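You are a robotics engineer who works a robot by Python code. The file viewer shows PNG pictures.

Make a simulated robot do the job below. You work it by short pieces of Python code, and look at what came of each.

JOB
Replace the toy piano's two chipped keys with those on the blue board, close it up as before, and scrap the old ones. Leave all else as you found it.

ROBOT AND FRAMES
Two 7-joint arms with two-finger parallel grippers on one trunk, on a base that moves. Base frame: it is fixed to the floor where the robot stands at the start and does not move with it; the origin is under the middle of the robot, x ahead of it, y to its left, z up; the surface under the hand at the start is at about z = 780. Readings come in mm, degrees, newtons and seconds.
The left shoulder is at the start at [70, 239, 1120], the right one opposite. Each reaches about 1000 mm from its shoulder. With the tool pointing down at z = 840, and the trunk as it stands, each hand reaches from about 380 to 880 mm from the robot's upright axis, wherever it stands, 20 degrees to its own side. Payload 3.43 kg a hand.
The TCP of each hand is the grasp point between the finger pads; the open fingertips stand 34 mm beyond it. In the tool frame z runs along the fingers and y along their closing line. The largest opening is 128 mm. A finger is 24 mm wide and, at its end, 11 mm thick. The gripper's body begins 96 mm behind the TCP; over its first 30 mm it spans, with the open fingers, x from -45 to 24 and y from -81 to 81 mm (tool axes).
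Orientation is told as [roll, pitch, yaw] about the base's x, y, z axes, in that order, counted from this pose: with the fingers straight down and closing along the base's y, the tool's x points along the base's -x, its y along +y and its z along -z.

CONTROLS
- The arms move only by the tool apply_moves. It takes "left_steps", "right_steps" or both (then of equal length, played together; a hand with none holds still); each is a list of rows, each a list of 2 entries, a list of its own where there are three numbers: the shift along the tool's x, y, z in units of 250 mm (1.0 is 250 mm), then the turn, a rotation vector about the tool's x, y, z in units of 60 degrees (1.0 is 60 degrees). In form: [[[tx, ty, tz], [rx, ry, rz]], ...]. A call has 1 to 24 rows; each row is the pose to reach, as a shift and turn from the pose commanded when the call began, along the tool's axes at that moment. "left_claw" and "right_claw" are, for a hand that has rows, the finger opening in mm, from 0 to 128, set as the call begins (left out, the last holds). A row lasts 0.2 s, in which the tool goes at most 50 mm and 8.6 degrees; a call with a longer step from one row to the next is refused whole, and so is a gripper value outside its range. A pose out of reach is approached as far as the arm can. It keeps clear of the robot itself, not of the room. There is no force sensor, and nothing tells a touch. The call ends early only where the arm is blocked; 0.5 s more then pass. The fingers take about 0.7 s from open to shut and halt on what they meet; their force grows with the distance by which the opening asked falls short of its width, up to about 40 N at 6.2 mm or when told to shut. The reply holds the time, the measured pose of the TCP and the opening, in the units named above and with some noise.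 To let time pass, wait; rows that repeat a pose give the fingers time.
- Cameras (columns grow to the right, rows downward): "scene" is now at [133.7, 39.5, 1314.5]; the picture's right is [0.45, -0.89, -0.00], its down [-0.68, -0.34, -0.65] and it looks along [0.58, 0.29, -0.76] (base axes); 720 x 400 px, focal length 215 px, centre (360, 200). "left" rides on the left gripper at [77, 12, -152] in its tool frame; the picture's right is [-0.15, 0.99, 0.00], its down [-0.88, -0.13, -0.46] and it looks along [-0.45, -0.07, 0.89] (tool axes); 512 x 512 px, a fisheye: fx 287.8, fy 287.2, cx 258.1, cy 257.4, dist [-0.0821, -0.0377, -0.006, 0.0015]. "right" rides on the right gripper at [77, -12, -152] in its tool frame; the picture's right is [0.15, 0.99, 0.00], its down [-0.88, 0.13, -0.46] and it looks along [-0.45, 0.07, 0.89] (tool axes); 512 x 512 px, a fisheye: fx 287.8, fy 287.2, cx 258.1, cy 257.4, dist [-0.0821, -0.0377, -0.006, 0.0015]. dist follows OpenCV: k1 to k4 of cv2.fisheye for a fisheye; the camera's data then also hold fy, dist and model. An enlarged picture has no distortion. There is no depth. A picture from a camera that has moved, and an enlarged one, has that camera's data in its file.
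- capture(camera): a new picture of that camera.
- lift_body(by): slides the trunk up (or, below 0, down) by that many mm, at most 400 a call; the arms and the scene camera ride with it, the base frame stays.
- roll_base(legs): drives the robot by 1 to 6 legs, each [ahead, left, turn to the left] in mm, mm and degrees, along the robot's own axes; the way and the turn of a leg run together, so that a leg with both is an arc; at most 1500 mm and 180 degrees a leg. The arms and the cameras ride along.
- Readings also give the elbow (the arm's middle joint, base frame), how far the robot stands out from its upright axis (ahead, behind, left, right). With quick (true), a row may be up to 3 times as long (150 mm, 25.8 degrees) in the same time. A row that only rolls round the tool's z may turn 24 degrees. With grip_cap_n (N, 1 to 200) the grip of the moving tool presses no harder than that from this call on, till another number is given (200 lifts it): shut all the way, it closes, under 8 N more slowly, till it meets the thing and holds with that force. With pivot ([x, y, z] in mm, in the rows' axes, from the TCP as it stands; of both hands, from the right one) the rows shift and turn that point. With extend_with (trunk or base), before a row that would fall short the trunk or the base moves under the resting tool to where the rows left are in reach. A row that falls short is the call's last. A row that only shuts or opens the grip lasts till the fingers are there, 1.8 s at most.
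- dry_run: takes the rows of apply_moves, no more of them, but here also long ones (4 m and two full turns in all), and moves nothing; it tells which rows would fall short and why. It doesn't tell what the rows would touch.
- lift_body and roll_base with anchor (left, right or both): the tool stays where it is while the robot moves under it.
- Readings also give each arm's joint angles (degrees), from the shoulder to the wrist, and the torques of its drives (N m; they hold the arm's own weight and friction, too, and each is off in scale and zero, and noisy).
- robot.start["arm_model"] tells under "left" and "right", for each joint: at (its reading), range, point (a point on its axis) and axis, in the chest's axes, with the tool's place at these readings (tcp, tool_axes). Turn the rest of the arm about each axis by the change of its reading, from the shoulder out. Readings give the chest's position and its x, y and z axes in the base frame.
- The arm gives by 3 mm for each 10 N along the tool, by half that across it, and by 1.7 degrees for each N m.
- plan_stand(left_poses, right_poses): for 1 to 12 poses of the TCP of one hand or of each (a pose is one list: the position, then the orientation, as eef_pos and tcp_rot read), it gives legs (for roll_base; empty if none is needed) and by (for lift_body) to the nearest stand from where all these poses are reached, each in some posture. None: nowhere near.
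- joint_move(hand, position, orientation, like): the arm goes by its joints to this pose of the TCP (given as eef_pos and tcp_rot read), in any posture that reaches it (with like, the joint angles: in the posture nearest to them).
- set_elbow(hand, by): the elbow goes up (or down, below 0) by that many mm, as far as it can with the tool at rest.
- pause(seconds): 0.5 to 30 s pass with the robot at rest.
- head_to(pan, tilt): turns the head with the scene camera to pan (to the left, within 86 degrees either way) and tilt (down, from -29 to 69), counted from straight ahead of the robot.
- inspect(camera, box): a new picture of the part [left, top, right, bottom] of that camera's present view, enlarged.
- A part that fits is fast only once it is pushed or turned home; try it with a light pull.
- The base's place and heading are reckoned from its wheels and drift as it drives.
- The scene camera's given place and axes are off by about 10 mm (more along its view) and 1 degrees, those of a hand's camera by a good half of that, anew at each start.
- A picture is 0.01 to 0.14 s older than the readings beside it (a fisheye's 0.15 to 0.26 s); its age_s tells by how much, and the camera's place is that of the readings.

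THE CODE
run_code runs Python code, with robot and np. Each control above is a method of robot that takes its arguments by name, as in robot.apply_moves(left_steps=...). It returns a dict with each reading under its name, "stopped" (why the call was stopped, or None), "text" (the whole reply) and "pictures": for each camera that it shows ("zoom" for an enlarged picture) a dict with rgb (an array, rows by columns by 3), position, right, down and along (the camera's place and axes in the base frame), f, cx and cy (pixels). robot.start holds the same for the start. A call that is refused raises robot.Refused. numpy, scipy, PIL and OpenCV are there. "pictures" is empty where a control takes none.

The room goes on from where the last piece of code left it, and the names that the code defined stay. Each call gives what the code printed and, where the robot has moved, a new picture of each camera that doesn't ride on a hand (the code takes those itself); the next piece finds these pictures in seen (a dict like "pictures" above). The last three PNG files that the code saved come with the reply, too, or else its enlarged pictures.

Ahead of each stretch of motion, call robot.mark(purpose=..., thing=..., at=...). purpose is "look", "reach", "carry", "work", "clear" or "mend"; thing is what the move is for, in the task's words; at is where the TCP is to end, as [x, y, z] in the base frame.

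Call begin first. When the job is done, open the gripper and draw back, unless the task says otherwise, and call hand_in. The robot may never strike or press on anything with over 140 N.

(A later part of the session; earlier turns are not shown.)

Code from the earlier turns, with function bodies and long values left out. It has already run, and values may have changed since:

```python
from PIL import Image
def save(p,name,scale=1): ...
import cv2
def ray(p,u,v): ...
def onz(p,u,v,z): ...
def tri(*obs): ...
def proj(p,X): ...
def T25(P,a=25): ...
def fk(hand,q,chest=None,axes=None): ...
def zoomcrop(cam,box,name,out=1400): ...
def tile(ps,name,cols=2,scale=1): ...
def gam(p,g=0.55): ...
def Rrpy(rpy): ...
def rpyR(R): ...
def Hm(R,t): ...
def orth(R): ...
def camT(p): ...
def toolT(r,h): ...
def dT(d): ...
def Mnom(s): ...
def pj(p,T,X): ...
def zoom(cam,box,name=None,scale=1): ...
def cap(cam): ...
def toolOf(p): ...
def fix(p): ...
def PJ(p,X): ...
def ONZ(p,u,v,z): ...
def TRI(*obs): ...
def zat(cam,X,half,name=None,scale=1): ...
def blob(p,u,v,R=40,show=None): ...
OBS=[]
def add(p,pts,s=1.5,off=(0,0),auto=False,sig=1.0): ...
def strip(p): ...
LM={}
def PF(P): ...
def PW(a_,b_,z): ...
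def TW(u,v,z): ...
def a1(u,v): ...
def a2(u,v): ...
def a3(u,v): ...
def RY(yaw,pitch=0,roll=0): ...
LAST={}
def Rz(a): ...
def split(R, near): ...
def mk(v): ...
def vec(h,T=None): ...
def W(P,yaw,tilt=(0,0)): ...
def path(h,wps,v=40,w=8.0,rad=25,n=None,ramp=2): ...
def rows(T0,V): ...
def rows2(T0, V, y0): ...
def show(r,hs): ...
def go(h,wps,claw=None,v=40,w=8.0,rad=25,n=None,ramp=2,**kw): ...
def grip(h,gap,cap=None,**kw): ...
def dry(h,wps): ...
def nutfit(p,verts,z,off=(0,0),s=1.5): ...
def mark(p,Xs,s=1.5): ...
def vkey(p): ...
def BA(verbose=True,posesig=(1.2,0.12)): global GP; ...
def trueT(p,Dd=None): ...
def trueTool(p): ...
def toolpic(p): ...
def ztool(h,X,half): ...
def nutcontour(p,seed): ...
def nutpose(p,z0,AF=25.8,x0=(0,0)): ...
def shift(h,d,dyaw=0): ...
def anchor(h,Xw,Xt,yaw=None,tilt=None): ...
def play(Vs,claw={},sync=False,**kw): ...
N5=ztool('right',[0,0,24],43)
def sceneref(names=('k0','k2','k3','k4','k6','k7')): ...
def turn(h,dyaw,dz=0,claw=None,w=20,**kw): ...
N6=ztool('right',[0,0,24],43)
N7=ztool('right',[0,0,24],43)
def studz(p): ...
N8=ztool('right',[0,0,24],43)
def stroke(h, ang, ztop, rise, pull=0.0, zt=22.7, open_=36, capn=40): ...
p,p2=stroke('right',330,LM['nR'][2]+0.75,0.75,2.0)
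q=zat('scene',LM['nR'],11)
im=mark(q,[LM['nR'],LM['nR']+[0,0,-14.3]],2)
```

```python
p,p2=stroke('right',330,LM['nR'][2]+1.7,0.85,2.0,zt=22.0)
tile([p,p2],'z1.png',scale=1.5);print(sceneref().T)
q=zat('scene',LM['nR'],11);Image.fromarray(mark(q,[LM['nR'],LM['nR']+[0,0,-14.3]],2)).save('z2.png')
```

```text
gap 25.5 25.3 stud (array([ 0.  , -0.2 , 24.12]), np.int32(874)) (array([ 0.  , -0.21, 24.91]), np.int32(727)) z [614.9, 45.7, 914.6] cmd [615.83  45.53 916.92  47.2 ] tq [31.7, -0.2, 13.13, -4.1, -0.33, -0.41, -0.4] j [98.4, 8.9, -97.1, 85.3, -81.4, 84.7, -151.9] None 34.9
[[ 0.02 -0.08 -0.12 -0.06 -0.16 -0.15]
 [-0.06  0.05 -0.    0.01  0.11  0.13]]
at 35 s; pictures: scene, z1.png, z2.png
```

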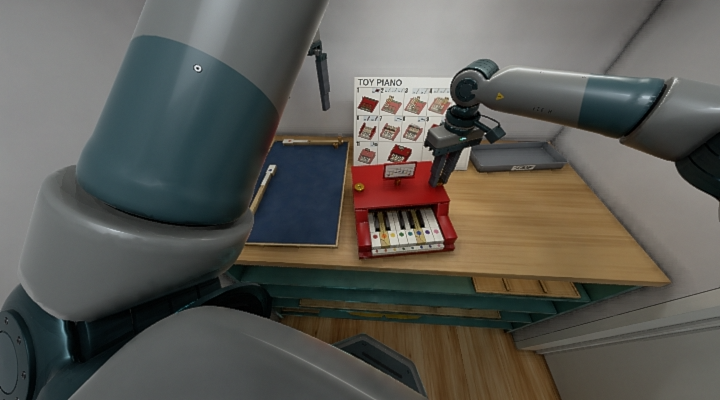

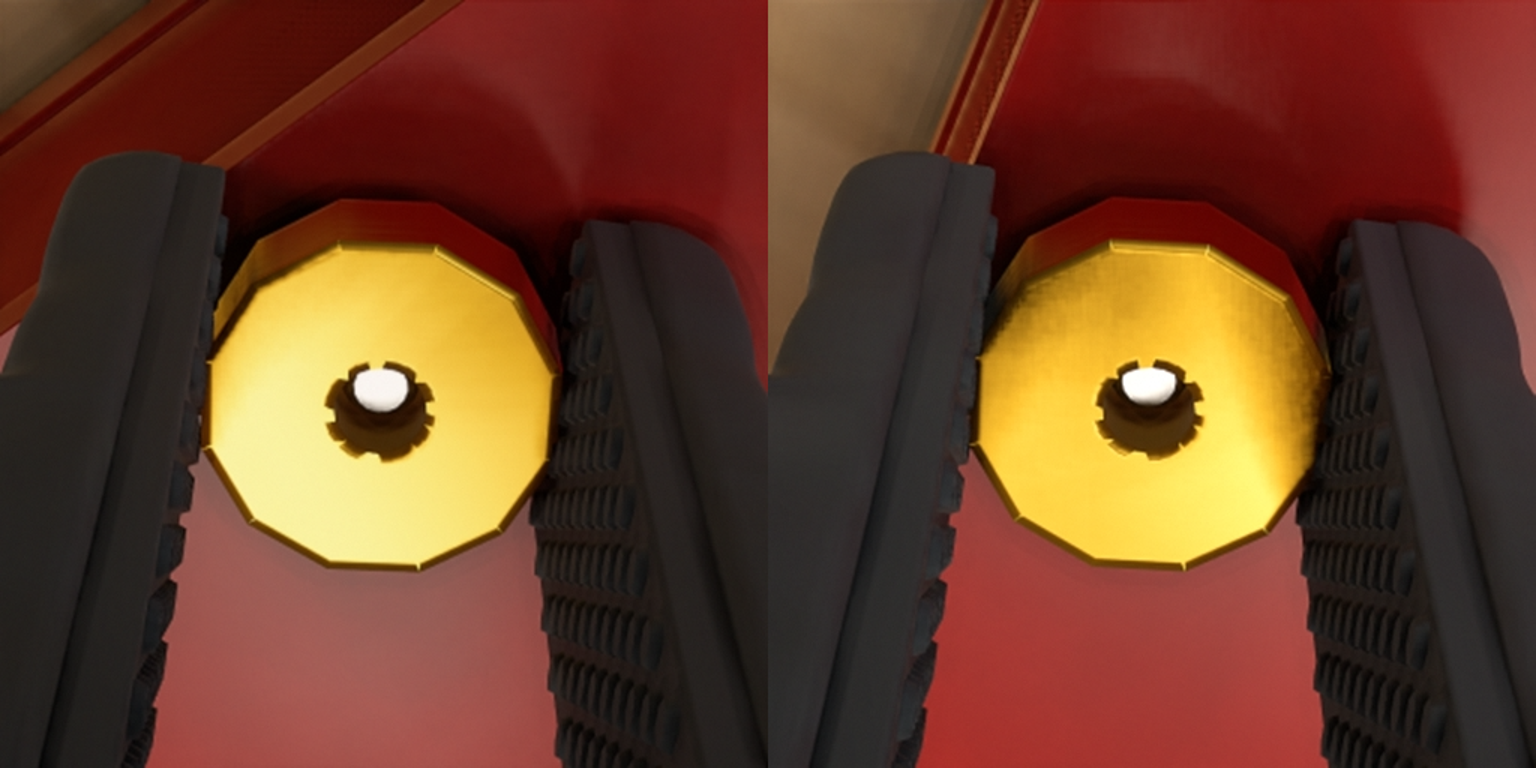

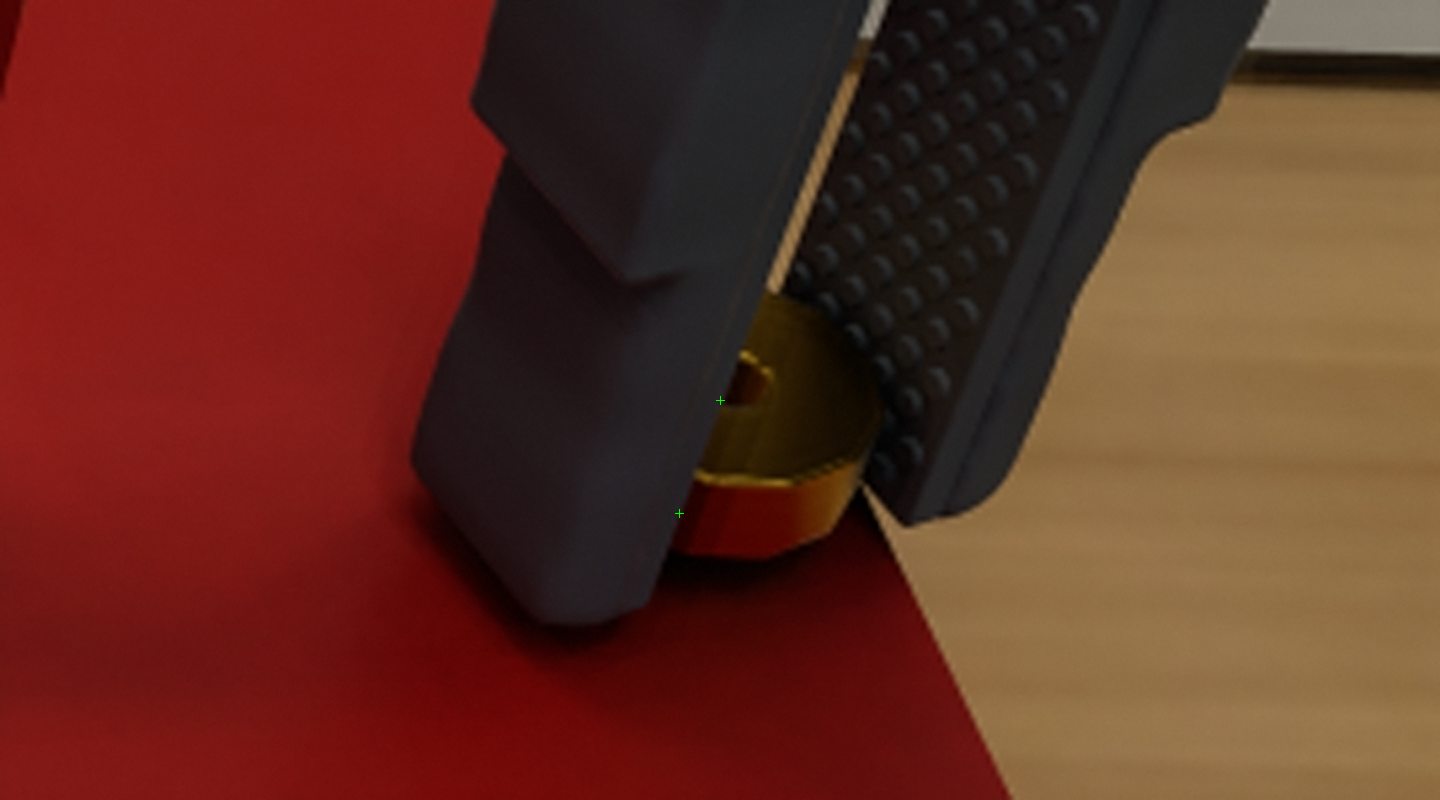

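```python
done=984.
for k in range(3):
    p,p2=stroke('right',330,LM['nR'][2]+done/360,0.92,2.0,zt=23.0)
    done+=330
    e=LAST['right_eef_pos'][2]-vec('right')[2];sr=sceneref();print('turns',done/360,'lag',e,'piano',sr.mean(0))
    if e>-1.1 or np.abs(sr).max()>1 or LAST['stopped']: break
tile([p,p2],'z1.png',scale=1.5)
q=zat('scene',LM['nR'],11);Image.fromarray(mark(q,[LM['nR'],LM['nR']+[0,0,-14.3]],2)).save('z2.png')
```

```text
gap 26.0 25.9 stud (array([ 0.  , -0.06, 26.76]), np.int32(705)) (array([ 0.  , -0.18, 27.75]), np.int32(524)) z [615.5, 44.5, 916.7] cmd [615.83  45.53 919.02  47.2 ] tq [31.99, 1.03, 12.17, -4.51, -0.76, 0.25, -0.45] j [98.8, 8.9, -97.2, 85.2, -81.1, 84.8, -151.9] None 43.7
turns 3.65 lag -2.319971209616483 piano [-0.13  0.14]
gap 24.1 24.1 stud (array([ 0.  , -0.12, 25.38]), np.int32(464)) (array([ 0.  , -0.28, 26.77]), np.int32(177)) z [616.3, 42.6, 919.1] cmd [615.83  45.53 919.94  47.2 ] tq [28.93, 0.15, 12.1, -3.55, -0.63, -0.95, -0.38] j [98.0, 9.0, -96.2, 85.4, -82.1, 85.5, -151.9] None 52.6
turns 4.566666666666666 lag -0.8366378762831346 piano [-0.13  0.07]
at 53 s; pictures: scene, z1.png, z2.png
```

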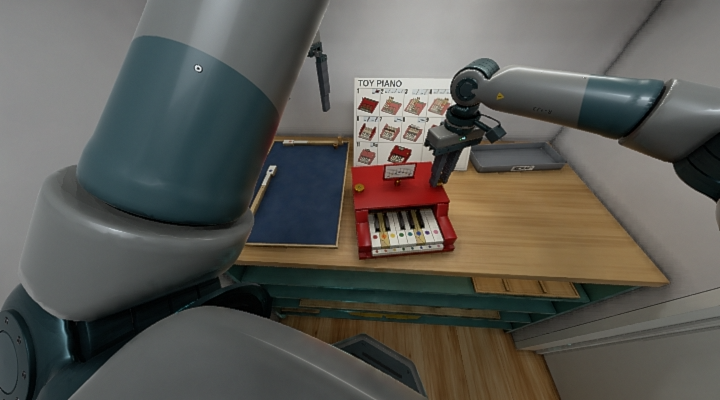

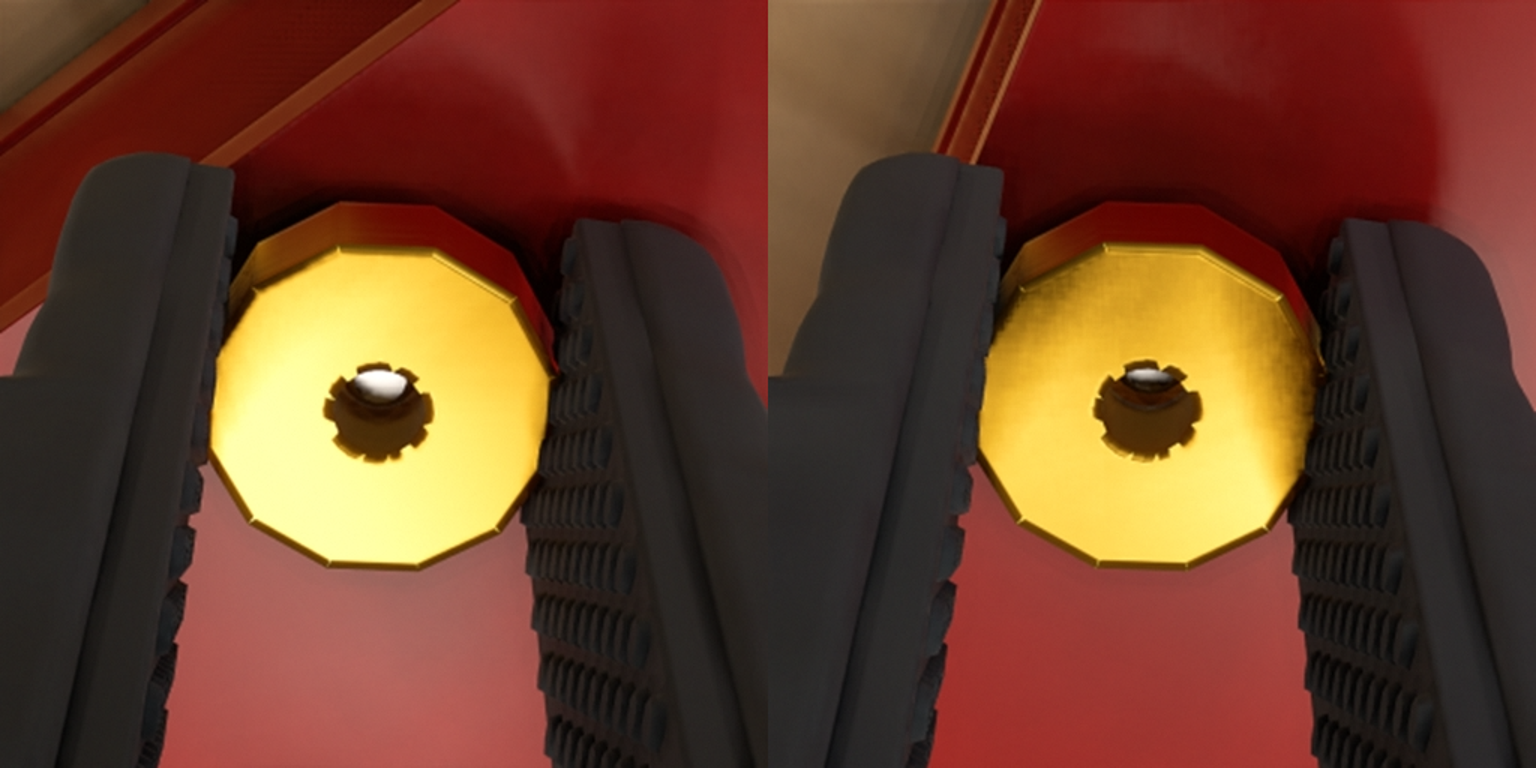

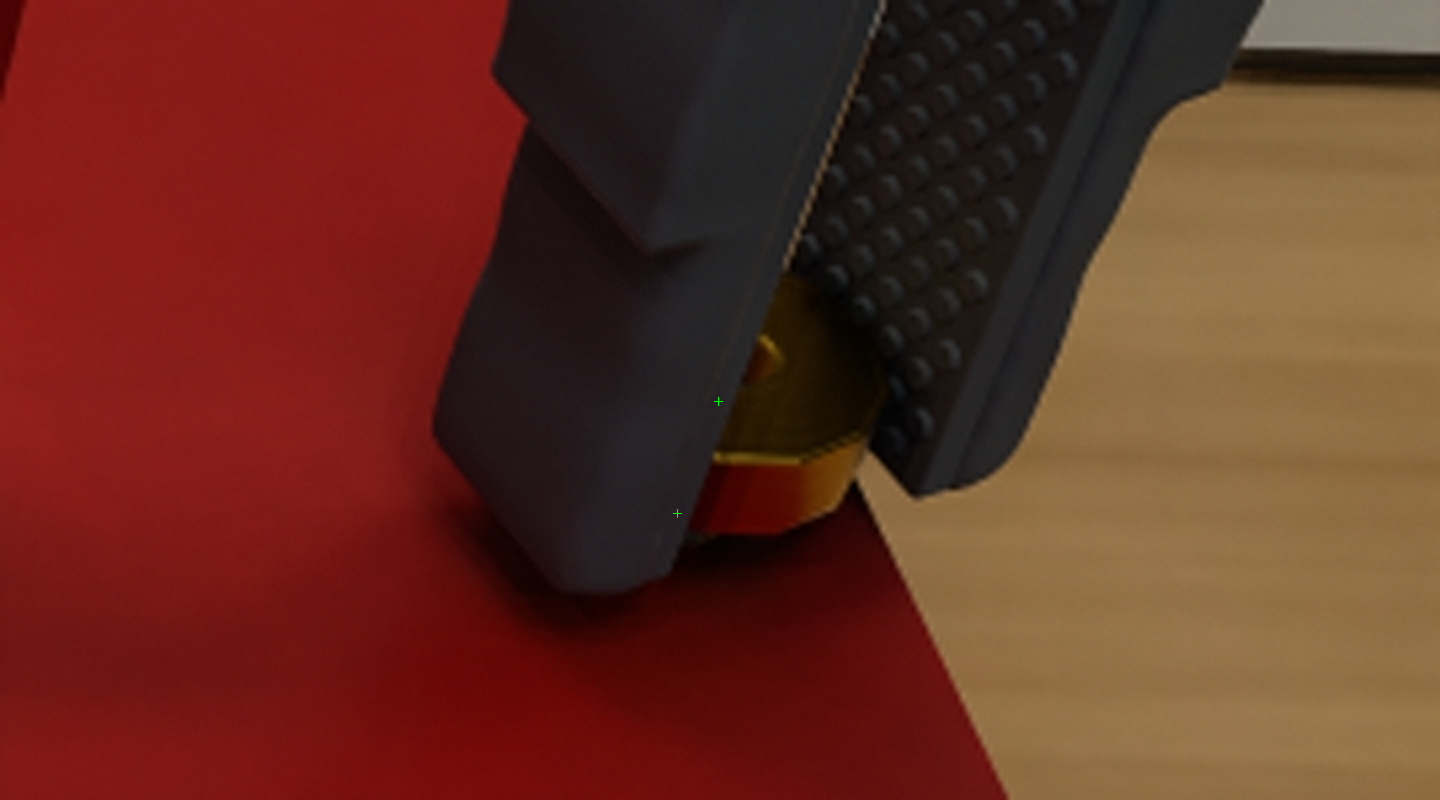

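```python
r=turn('right',0,dz=3)
N8=ztool('right',[0,0,24],43);tile([p2,N8],'z1.png',scale=1.5);print(sceneref().T)
q=zat('scene',LM['nR'],11);Image.fromarray(mark(q,[LM['nR'],LM['nR']+[0,0,-14.3]],2)).save('z2.png')
```

```text
right rows 1 err [-0.43 -2.03 -1.44  0.3   0.23 -0.49]
right pos [615.4  43.5 921.5] PF [  -1.45 -113.7 ] yaw 47.5 tilt [ 0.23 -0.49] gap 24.1 
   j [98.2, 9.1, -96.1, 85.6, -82.1, 85.5, -151.7] elb [493.4, -274.2, 1179.0] 
   tq [29.71, 0.01, 11.43, -3.02, 0.08, -0.45, -0.33]
t 53.2 chest [5.8, 1.3, 1123.1] stopped None
[[-0.1  -0.17 -0.22 -0.21 -0.27 -0.24]
 [-0.1   0.05  0.01  0.01  0.16  0.19]]
at 53 s; pictures: scene, z1.png, z2.png
```

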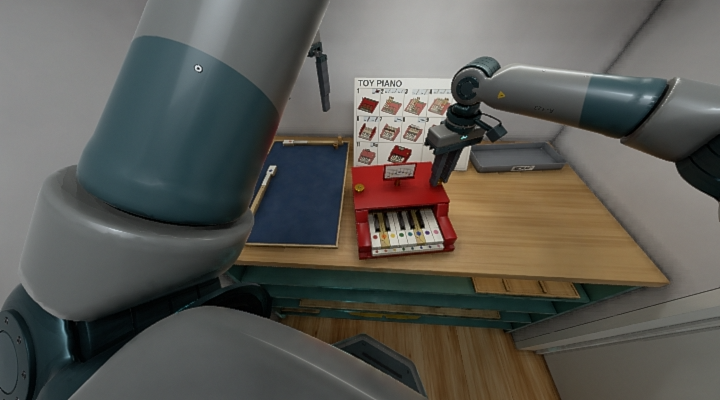

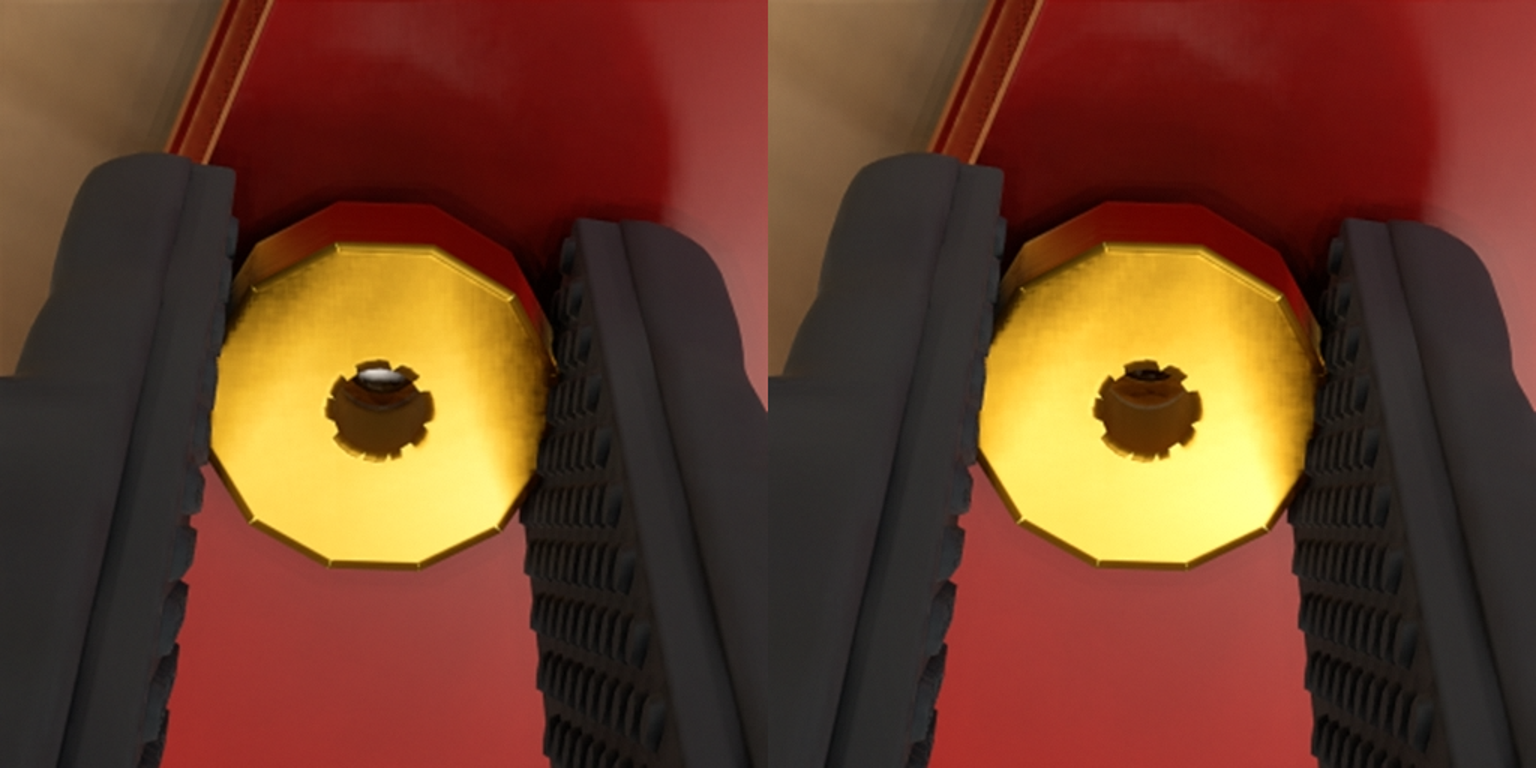

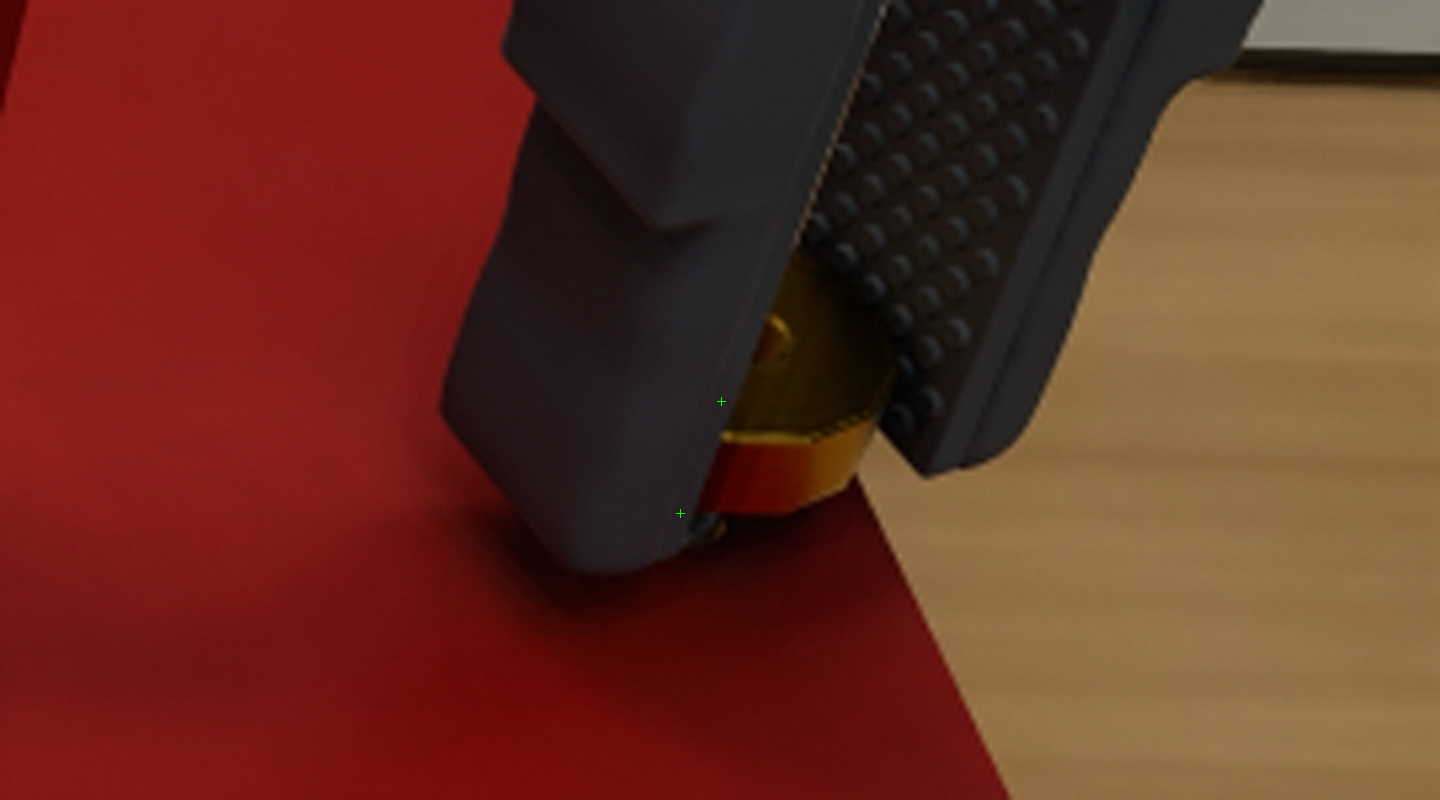

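```python
Pc=TW(745,-385,783)
Q1=zat('scene',Pc,8);Q2=zat('right',PW(-160,-130,785),30);Q3=zat('scene',PW(-160,-130,785),10);Q4=zat('left',PW(-160,130,785),8);Q5=zat('scene',PW(-160,130,785),10)
tile([Q1,Q3,Q5],'z1.png',scale=1);tile([Q2,Q4],'z2.png',scale=1.5);save(cap('right'),'z3.png',2)
```

```text
at 53 s; pictures: z1.png, z2.png, z3.png
```

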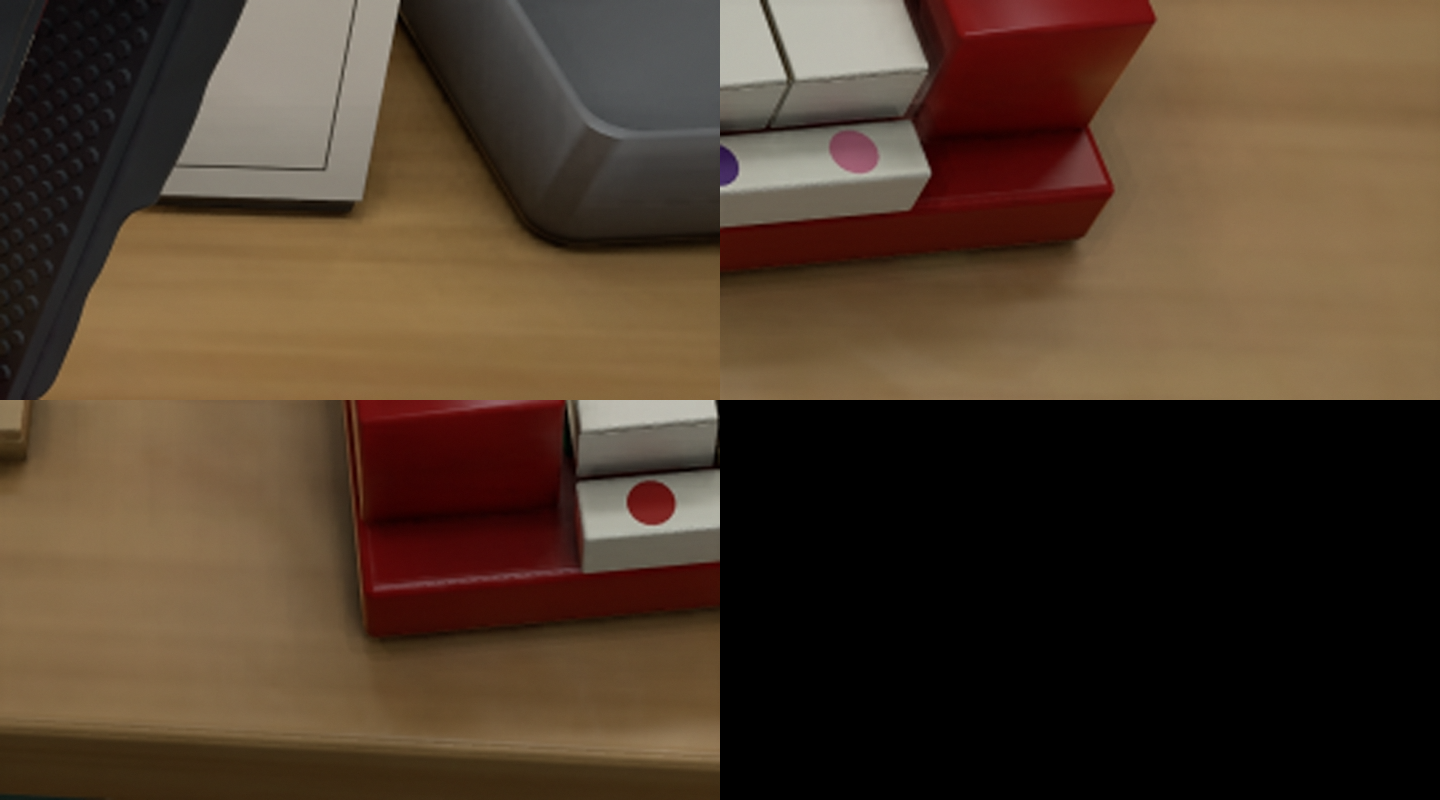

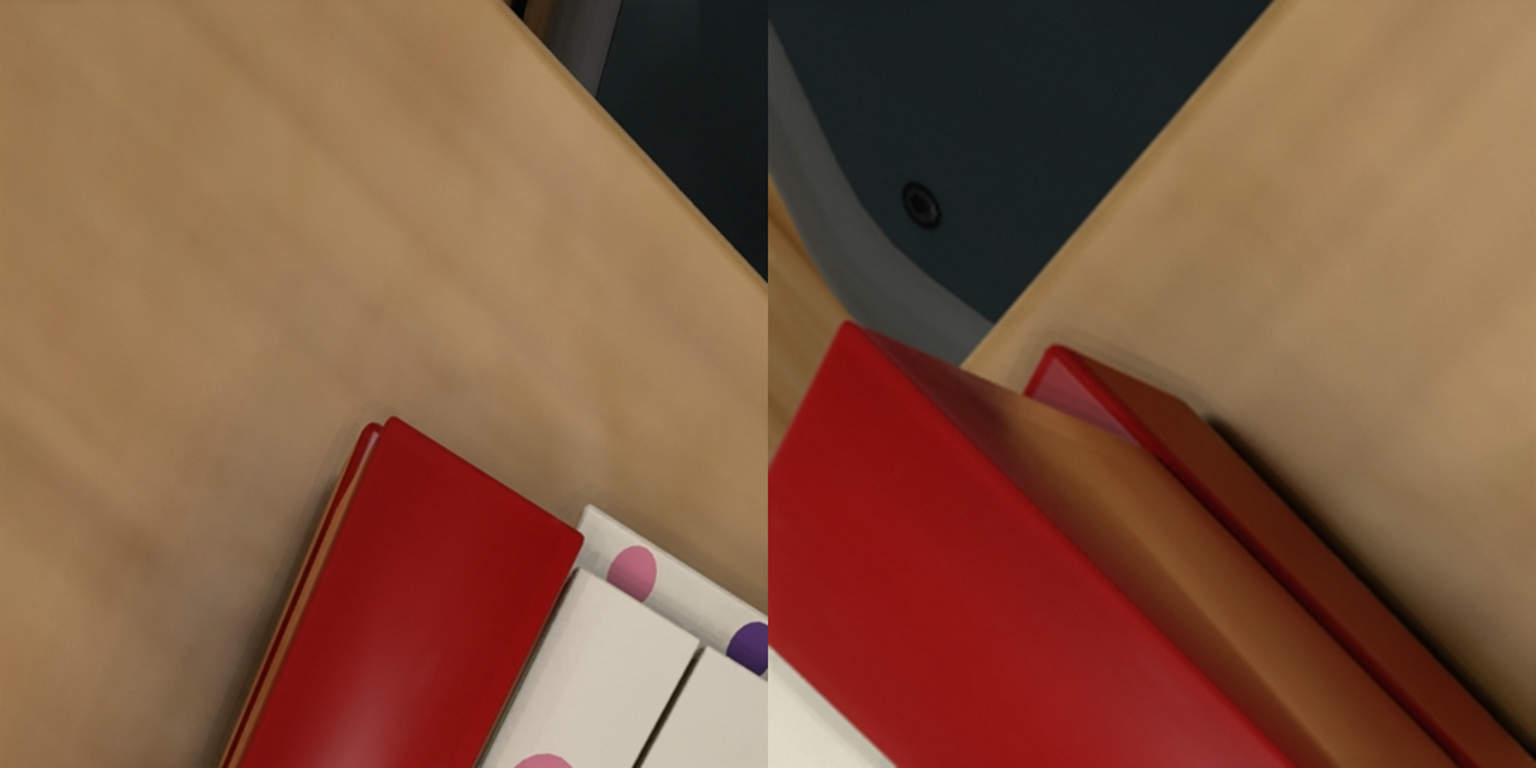

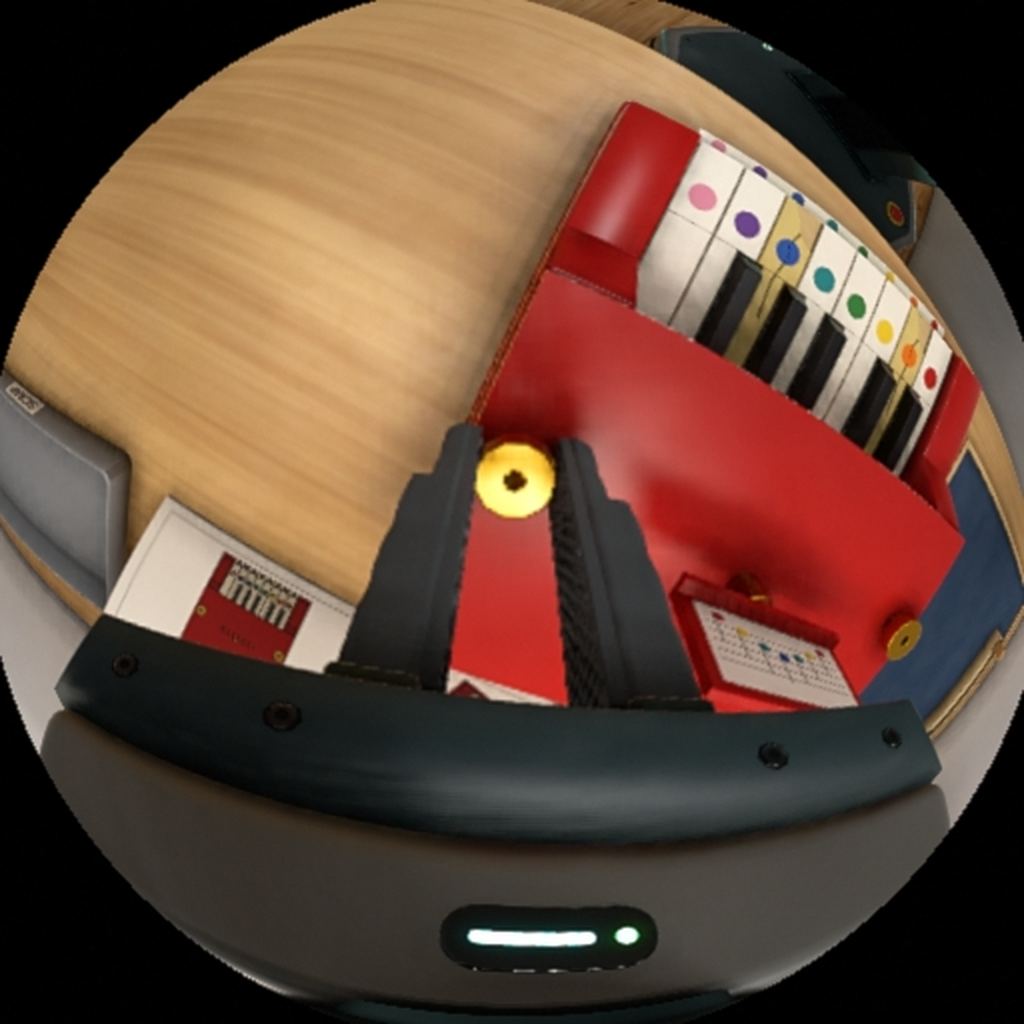

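```python
def autodots(cam,names,half=43,store=True,tol=25):
    out=[];p0=cap(cam);pics=[]
    for n in names:
        u,v=PJ(p0,LM[n]);Wd,Ht=p0['rgb'].shape[1],p0['rgb'].shape[0]
        if cam!='scene' and np.hypot(u-258,v-257)>262: continue
        if not(8<u<Wd-8 and 8<v<Ht-8): continue
        p=zat(cam,LM[n],half if cam!='scene' else 30);u,v=PJ(p,LM[n])
        dia=(13 if n[0]!='s' else 8)*p['f']/np.linalg.norm(LM[n]-p['position'])
        b=blob(p,u,v,R=int(dia*2.2)+8)
        if b is None: continue
        c=p['rgb'][int(b[1]),int(b[0])].astype(float)
        if (c.max()-c.min())/max(c.max(),1)<0.25: continue
        if not(0.3<b[2]/(np.pi*dia**2/4)<3) or np.hypot(b[0]-u,b[1]-v)>tol: continue
        out.append((strip(p),b[0],b[1],n,0.7))
        print(n,np.round([b[0]-u,b[1]-v],1),round(b[2]/(np.pi*dia**2/4),2),end='; ')
    print()
    if store: OBS.extend(out)
    return out
KD=['k0','k2','k3','k4','k6','k7'];SD=['s%d'%i for i in range(8)]
autodots('right',KD);autodots('scene',KD+SD+['od','bd']);autodots('left',KD+['od','bd'],half=14)
add(Q5,dict(ftB=(368,237),ftT=(372,192)),1);add(Q4,dict(ftB=(1190,402),ftT=(1056,345)),1.5,(768,0))
BA()
PO=(LM['nL']+LM['nR'])/2;d_=LM['k0']-LM['k7'];PA=np.degrees(np.arctan2(d_[1],d_[0]))-90;print(PO,PA)
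for n in ('nL','nR','lBR','lFR','k7','k0','bd','od','ftB','ftT'): print(n,LM[n],PF(LM[n]))
print('true tool',vec('right',trueTool(cap('right'))),'cmd',vec('right'))
```

```text
k0 [-1.1  2.5] 2.34; k2 [-2.4  4.4] 2.24; k3 [-2.9  4.9] 2.22; k4 [-3.4  5.5] 2.19; k6 [-3.8  6.1] 2.18; k7 [-4.   6.1] 2.24; 
k0 [0.2 0.3] 0.91; k2 [0.  0.5] 0.91; k3 [0.1 0.5] 0.94; k4 [0.1 0.4] 0.94; k6 [-0.3  0.5] 0.98; k7 [-0.2  0.7] 1.01; s0 [-0.2  0.5] 0.87; s1 [-0.3  0.6] 0.76; s2 [-0.4 -0.2] 0.67; s3 [0.  0.6] 0.8; s4 [-0.   0.4] 0.87; s5 [0.  0.2] 0.86; s6 [-0.1  0.6] 0.96; s7 [-0.3 -1.1] 0.82; od [-0.2  0.4] 0.67; bd [0.3 0.2] 0.8; 
od [-4.2  1.2] 1.27; bd [-4.1  6.9] 1.91; 
left [-3.52  6.38 -2.62 -0.92  0.52 -0.27] +- [0.28 0.47 0.87 0.14 0.09 0.08]
right [ 1.08  1.51  8.59 -0.01 -0.2   0.02] +- [0.32 0.42 0.84 0.12 0.09 0.07]
scene [ -1.59  -3.95 -10.18  -0.03  -0.59   0.49] +- [1.66 1.95 1.45 0.18 0.14 0.13]
grip [  11.72   65.2    23.23   29.47   53.69 -105.64] fr [ 0.   0.1  0.3 -0.6 -0.3 -0.7  0.3  1.3  0.3 -0.2 -0.4 -0.6 -0.  -0.2
 -0.1  0.3  0.1  0.8 -0.   0.2 -0.1  0.   0.1  0.5  0.2 -0.1 -0.2 -0.6
  0.2 -0.  -0.2 -0.  -0.3  0.   0.2  0.2 -0.3 -0.7 -0.7  0.2 -0.1]
rms 0.2736785806398007
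   left [ 514.7  463.1 1225.7] [-0.49  0.12 -0.06 -0.01 -0.02  0.07]
   left [ 516.1  463.6 1223.8] [-0.31 -0.22 -1.53 -0.    0.02 -0.09]
   right [ 439.4  -85.6 1286.2] [-0.29  1.9  -0.57  0.04 -0.03  0.01]
   right [ 570.6  -19.9 1074.8] [ 1.18  0.82  0.87  0.02  0.01 -0.05]
   right [ 668.6  -10.6 1120.3] [ 1.21  0.45  1.42  0.02  0.02 -0.02]
   scene [ 133.5   39.6 1314.2] [ 0.11  0.07  0.01  0.   -0.02  0.01]
   scene [ 133.9   40.3 1317.1] [-0.13 -0.13 -0.14 -0.    0.01 -0.  ]
[556.53 140.72 890.71] 32.158430787527564
nL [496.86 235.72 891.13] [  0.04 112.19 891.13]
nR [616.21  45.72 890.3 ] [  -0.04 -112.19  890.3 ]
lBR [713.66  87.02 875.98] [ 104.44 -129.1   875.98]
lFR [570.79  -3.09 876.35] [ -64.47 -129.34  876.35]
k7 [492.83   3.64 827.99] [-126.89  -82.14  827.99]
k0 [405.28 142.89 828.43] [-126.89   82.34  828.43]
bd [500.45 600.8  805.42] [197.41 419.34 805.42]
od [676.18 653.62 804.71] [374.29 370.53 804.71]
ftB [347.56 162.09 782.78] [-165.53  129.32  782.78]
ftT [347.89 161.39 799.77] [-165.63  128.55  799.77]
true tool [616.19  44.7  921.3   47.58   0.22  -0.18] cmd [615.83  45.53 922.94  47.2    0.     0.  ]
at 53 s; pictures: 229_zoom.png, 231_zoom.png, 233_zoom.png
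```

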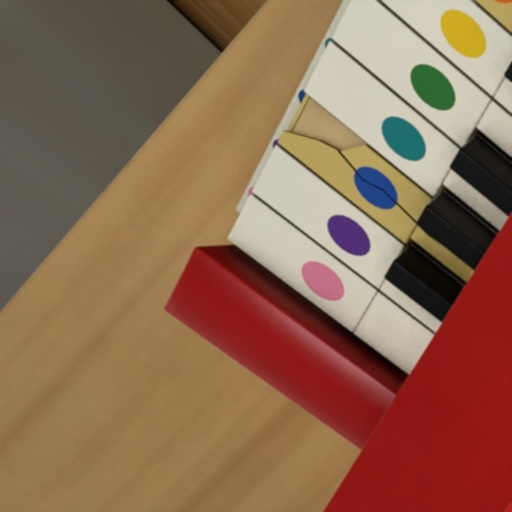

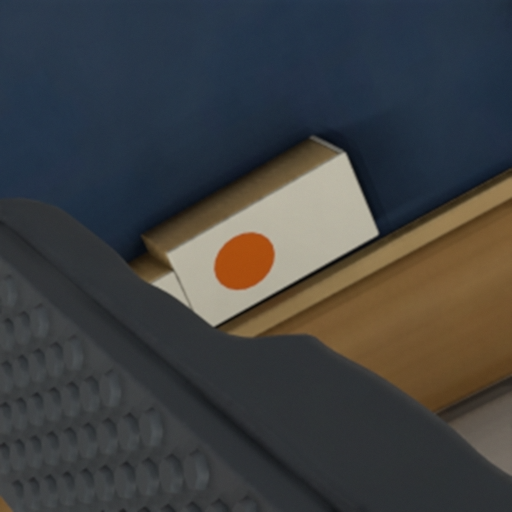

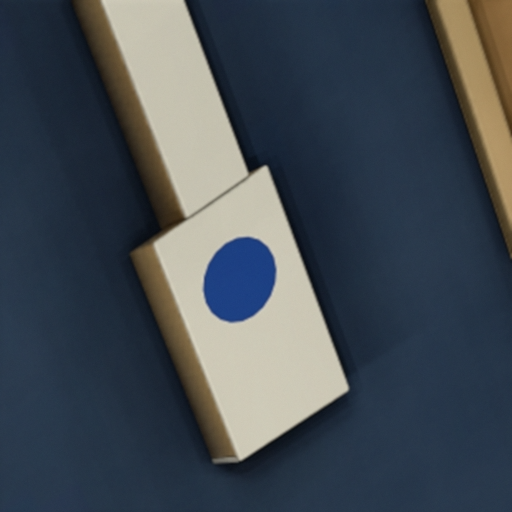

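```python
ZT=782.5
NR_P=TW(655,-305,ZT);print(NR_P)
robot.mark(purpose='carry',thing="right nut to the table",at=[*map(float,NR_P[:2]),ZT+37])
x0=vec('right');x1=x0.copy();x1[2]=950
r=go('right',[x1,W([*NR_P[:2],940],0),W([*NR_P[:2],ZT+46],-40)],v=30,rad=22)
q=zat('scene',[*NR_P[:2],ZT+15],11);Image.fromarray(mark(q,[NR_P],2)).save('z2.png')
q=zat('scene',LM['nR']-[0,0,8],8);save(q,'z1.png',2)
```

```text
[722.53   0.39 782.5 ]
right rows 14 err [-0.43 -0.49 -0.2  -0.1   0.1  -0.35]
right pos [722.1  -0.1 828.3] PF [  65.21 -207.34] yaw -40.1 tilt [ 0.1  -0.35] gap 24.1 
   j [92.4, 6.1, -104.3, 62.2, -81.7, 78.3, -85.1] elb [500.8, -254.5, 1127.5] 
   tq [31.39, -1.1, 9.61, -3.52, 0.14, -0.28, -0.34]
t 56.6 chest [5.8, 0.0, 1118.4] stopped None
at 57 s; pictures: scene, z2.png, z1.png
```

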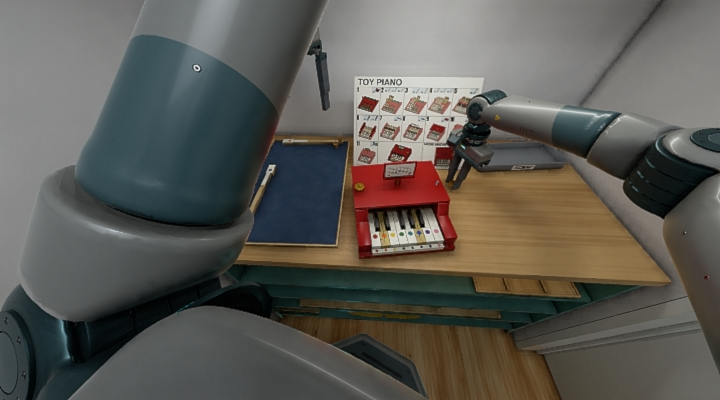

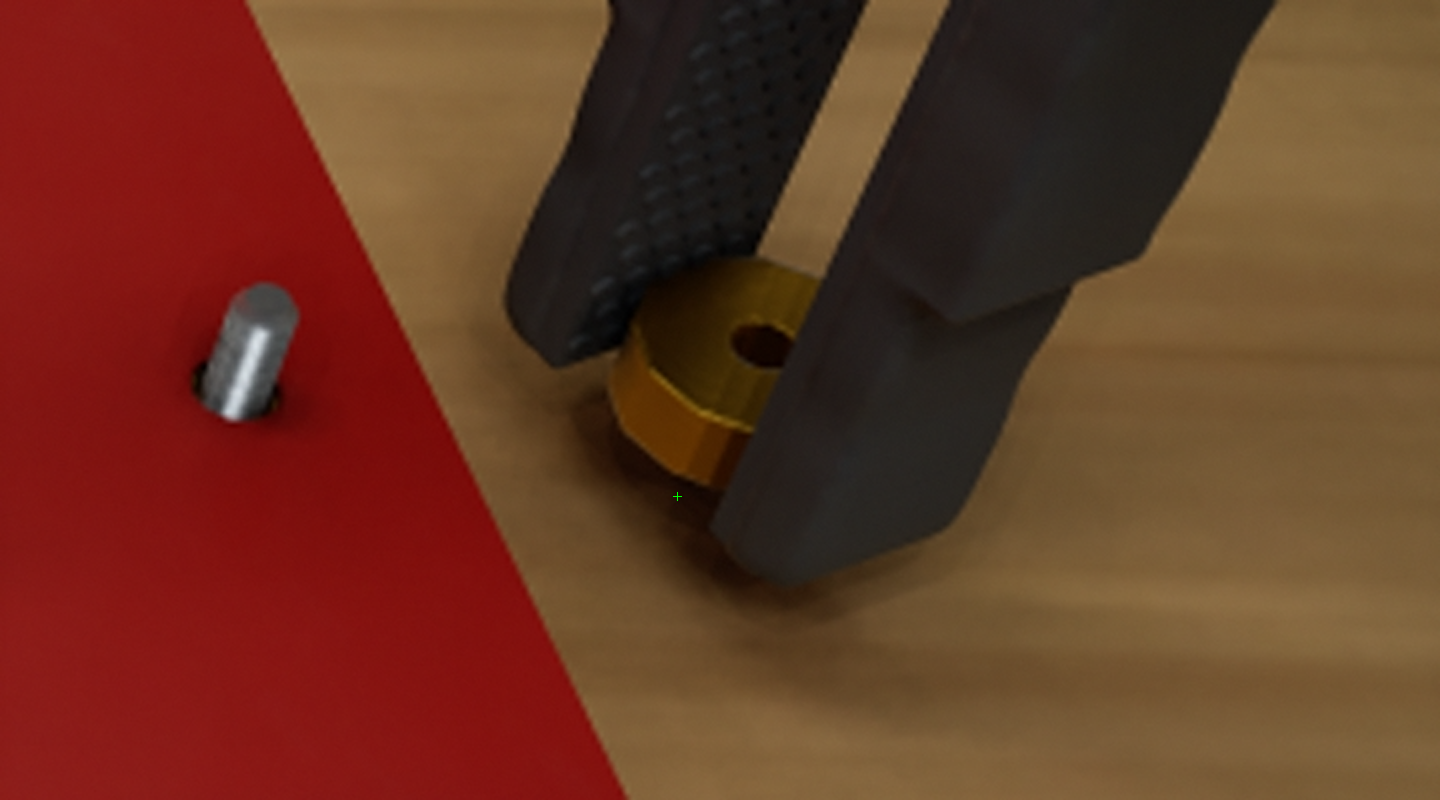

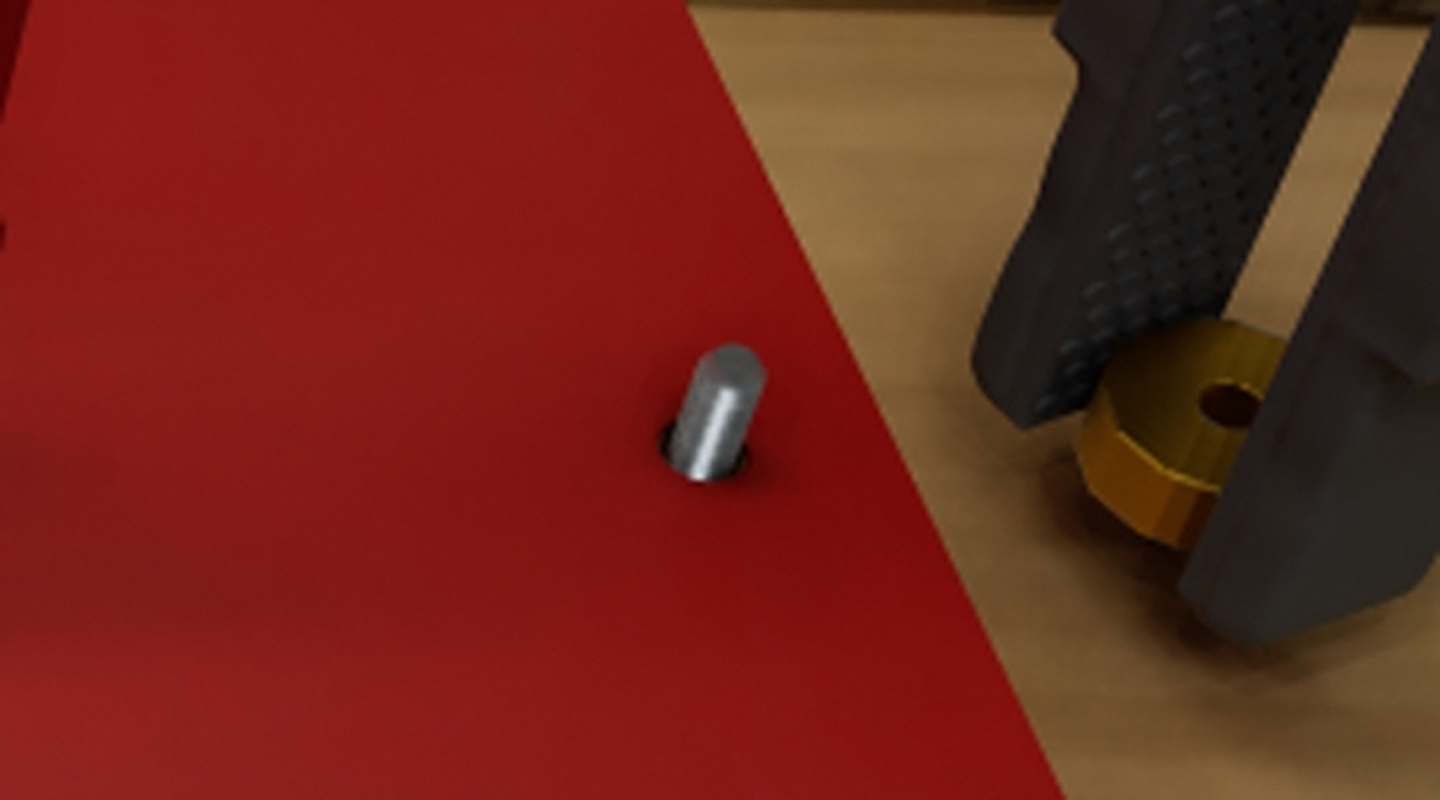

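```python
r=go('right',[W([*NR_P[:2],ZT+35.6],-40)],v=8)
a=ztool('right',[0,0,24],43)
robot.mark(purpose='clear',thing="right nut",at=[*map(float,NR_P[:2]),ZT+36])
r=grip('right',42,quiet=True)
b=ztool('right',[0,0,24],43);tile([a,b],'z1.png',scale=1.5);print(nutpose(a,22),nutpose(b,22))
nL=LM['nL']
wp=[W([*NR_P[:2],900],-45),W([*PW(30,-150,0)[:2],1015],-100),W([*PW(0,40,0)[:2],1020],-190),W([*PW(0,100,0)[:2],1005],-215),W([*nL[:2],950],-222.8)]
print(dry('right',wp+[W([*nL[:2],913],-252.8),W([*nL[:2],913],-100),W([*nL[:2],913],77.2)]))
```

```text
right rows 3 err [ 0.27 -1.59 -0.1  -0.1   0.02 -0.28]
right pos [722.8  -1.2 818. ] PF [  65.22 -208.65] yaw -40.1 tilt [ 0.02 -0.28] gap 24.1 
   j [91.6, 6.0, -104.6, 61.9, -82.1, 77.8, -85.0] elb [496.9, -248.8, 1124.9] 
   tq [31.36, -1.34, 9.23, -3.23, -0.03, -0.46, -0.37]
t 57.5 chest [5.8, 0.1, 1118.4] stopped None
(array([ 8.21,  0.17,  3.78, 12.11]), np.float64(10.126440363015359)) (array([ 34.89,  -3.05, -47.32, -15.46]), np.float64(1.5729831763651632))
every row is in reach
at 58 s; pictures: scene, z1.png
```

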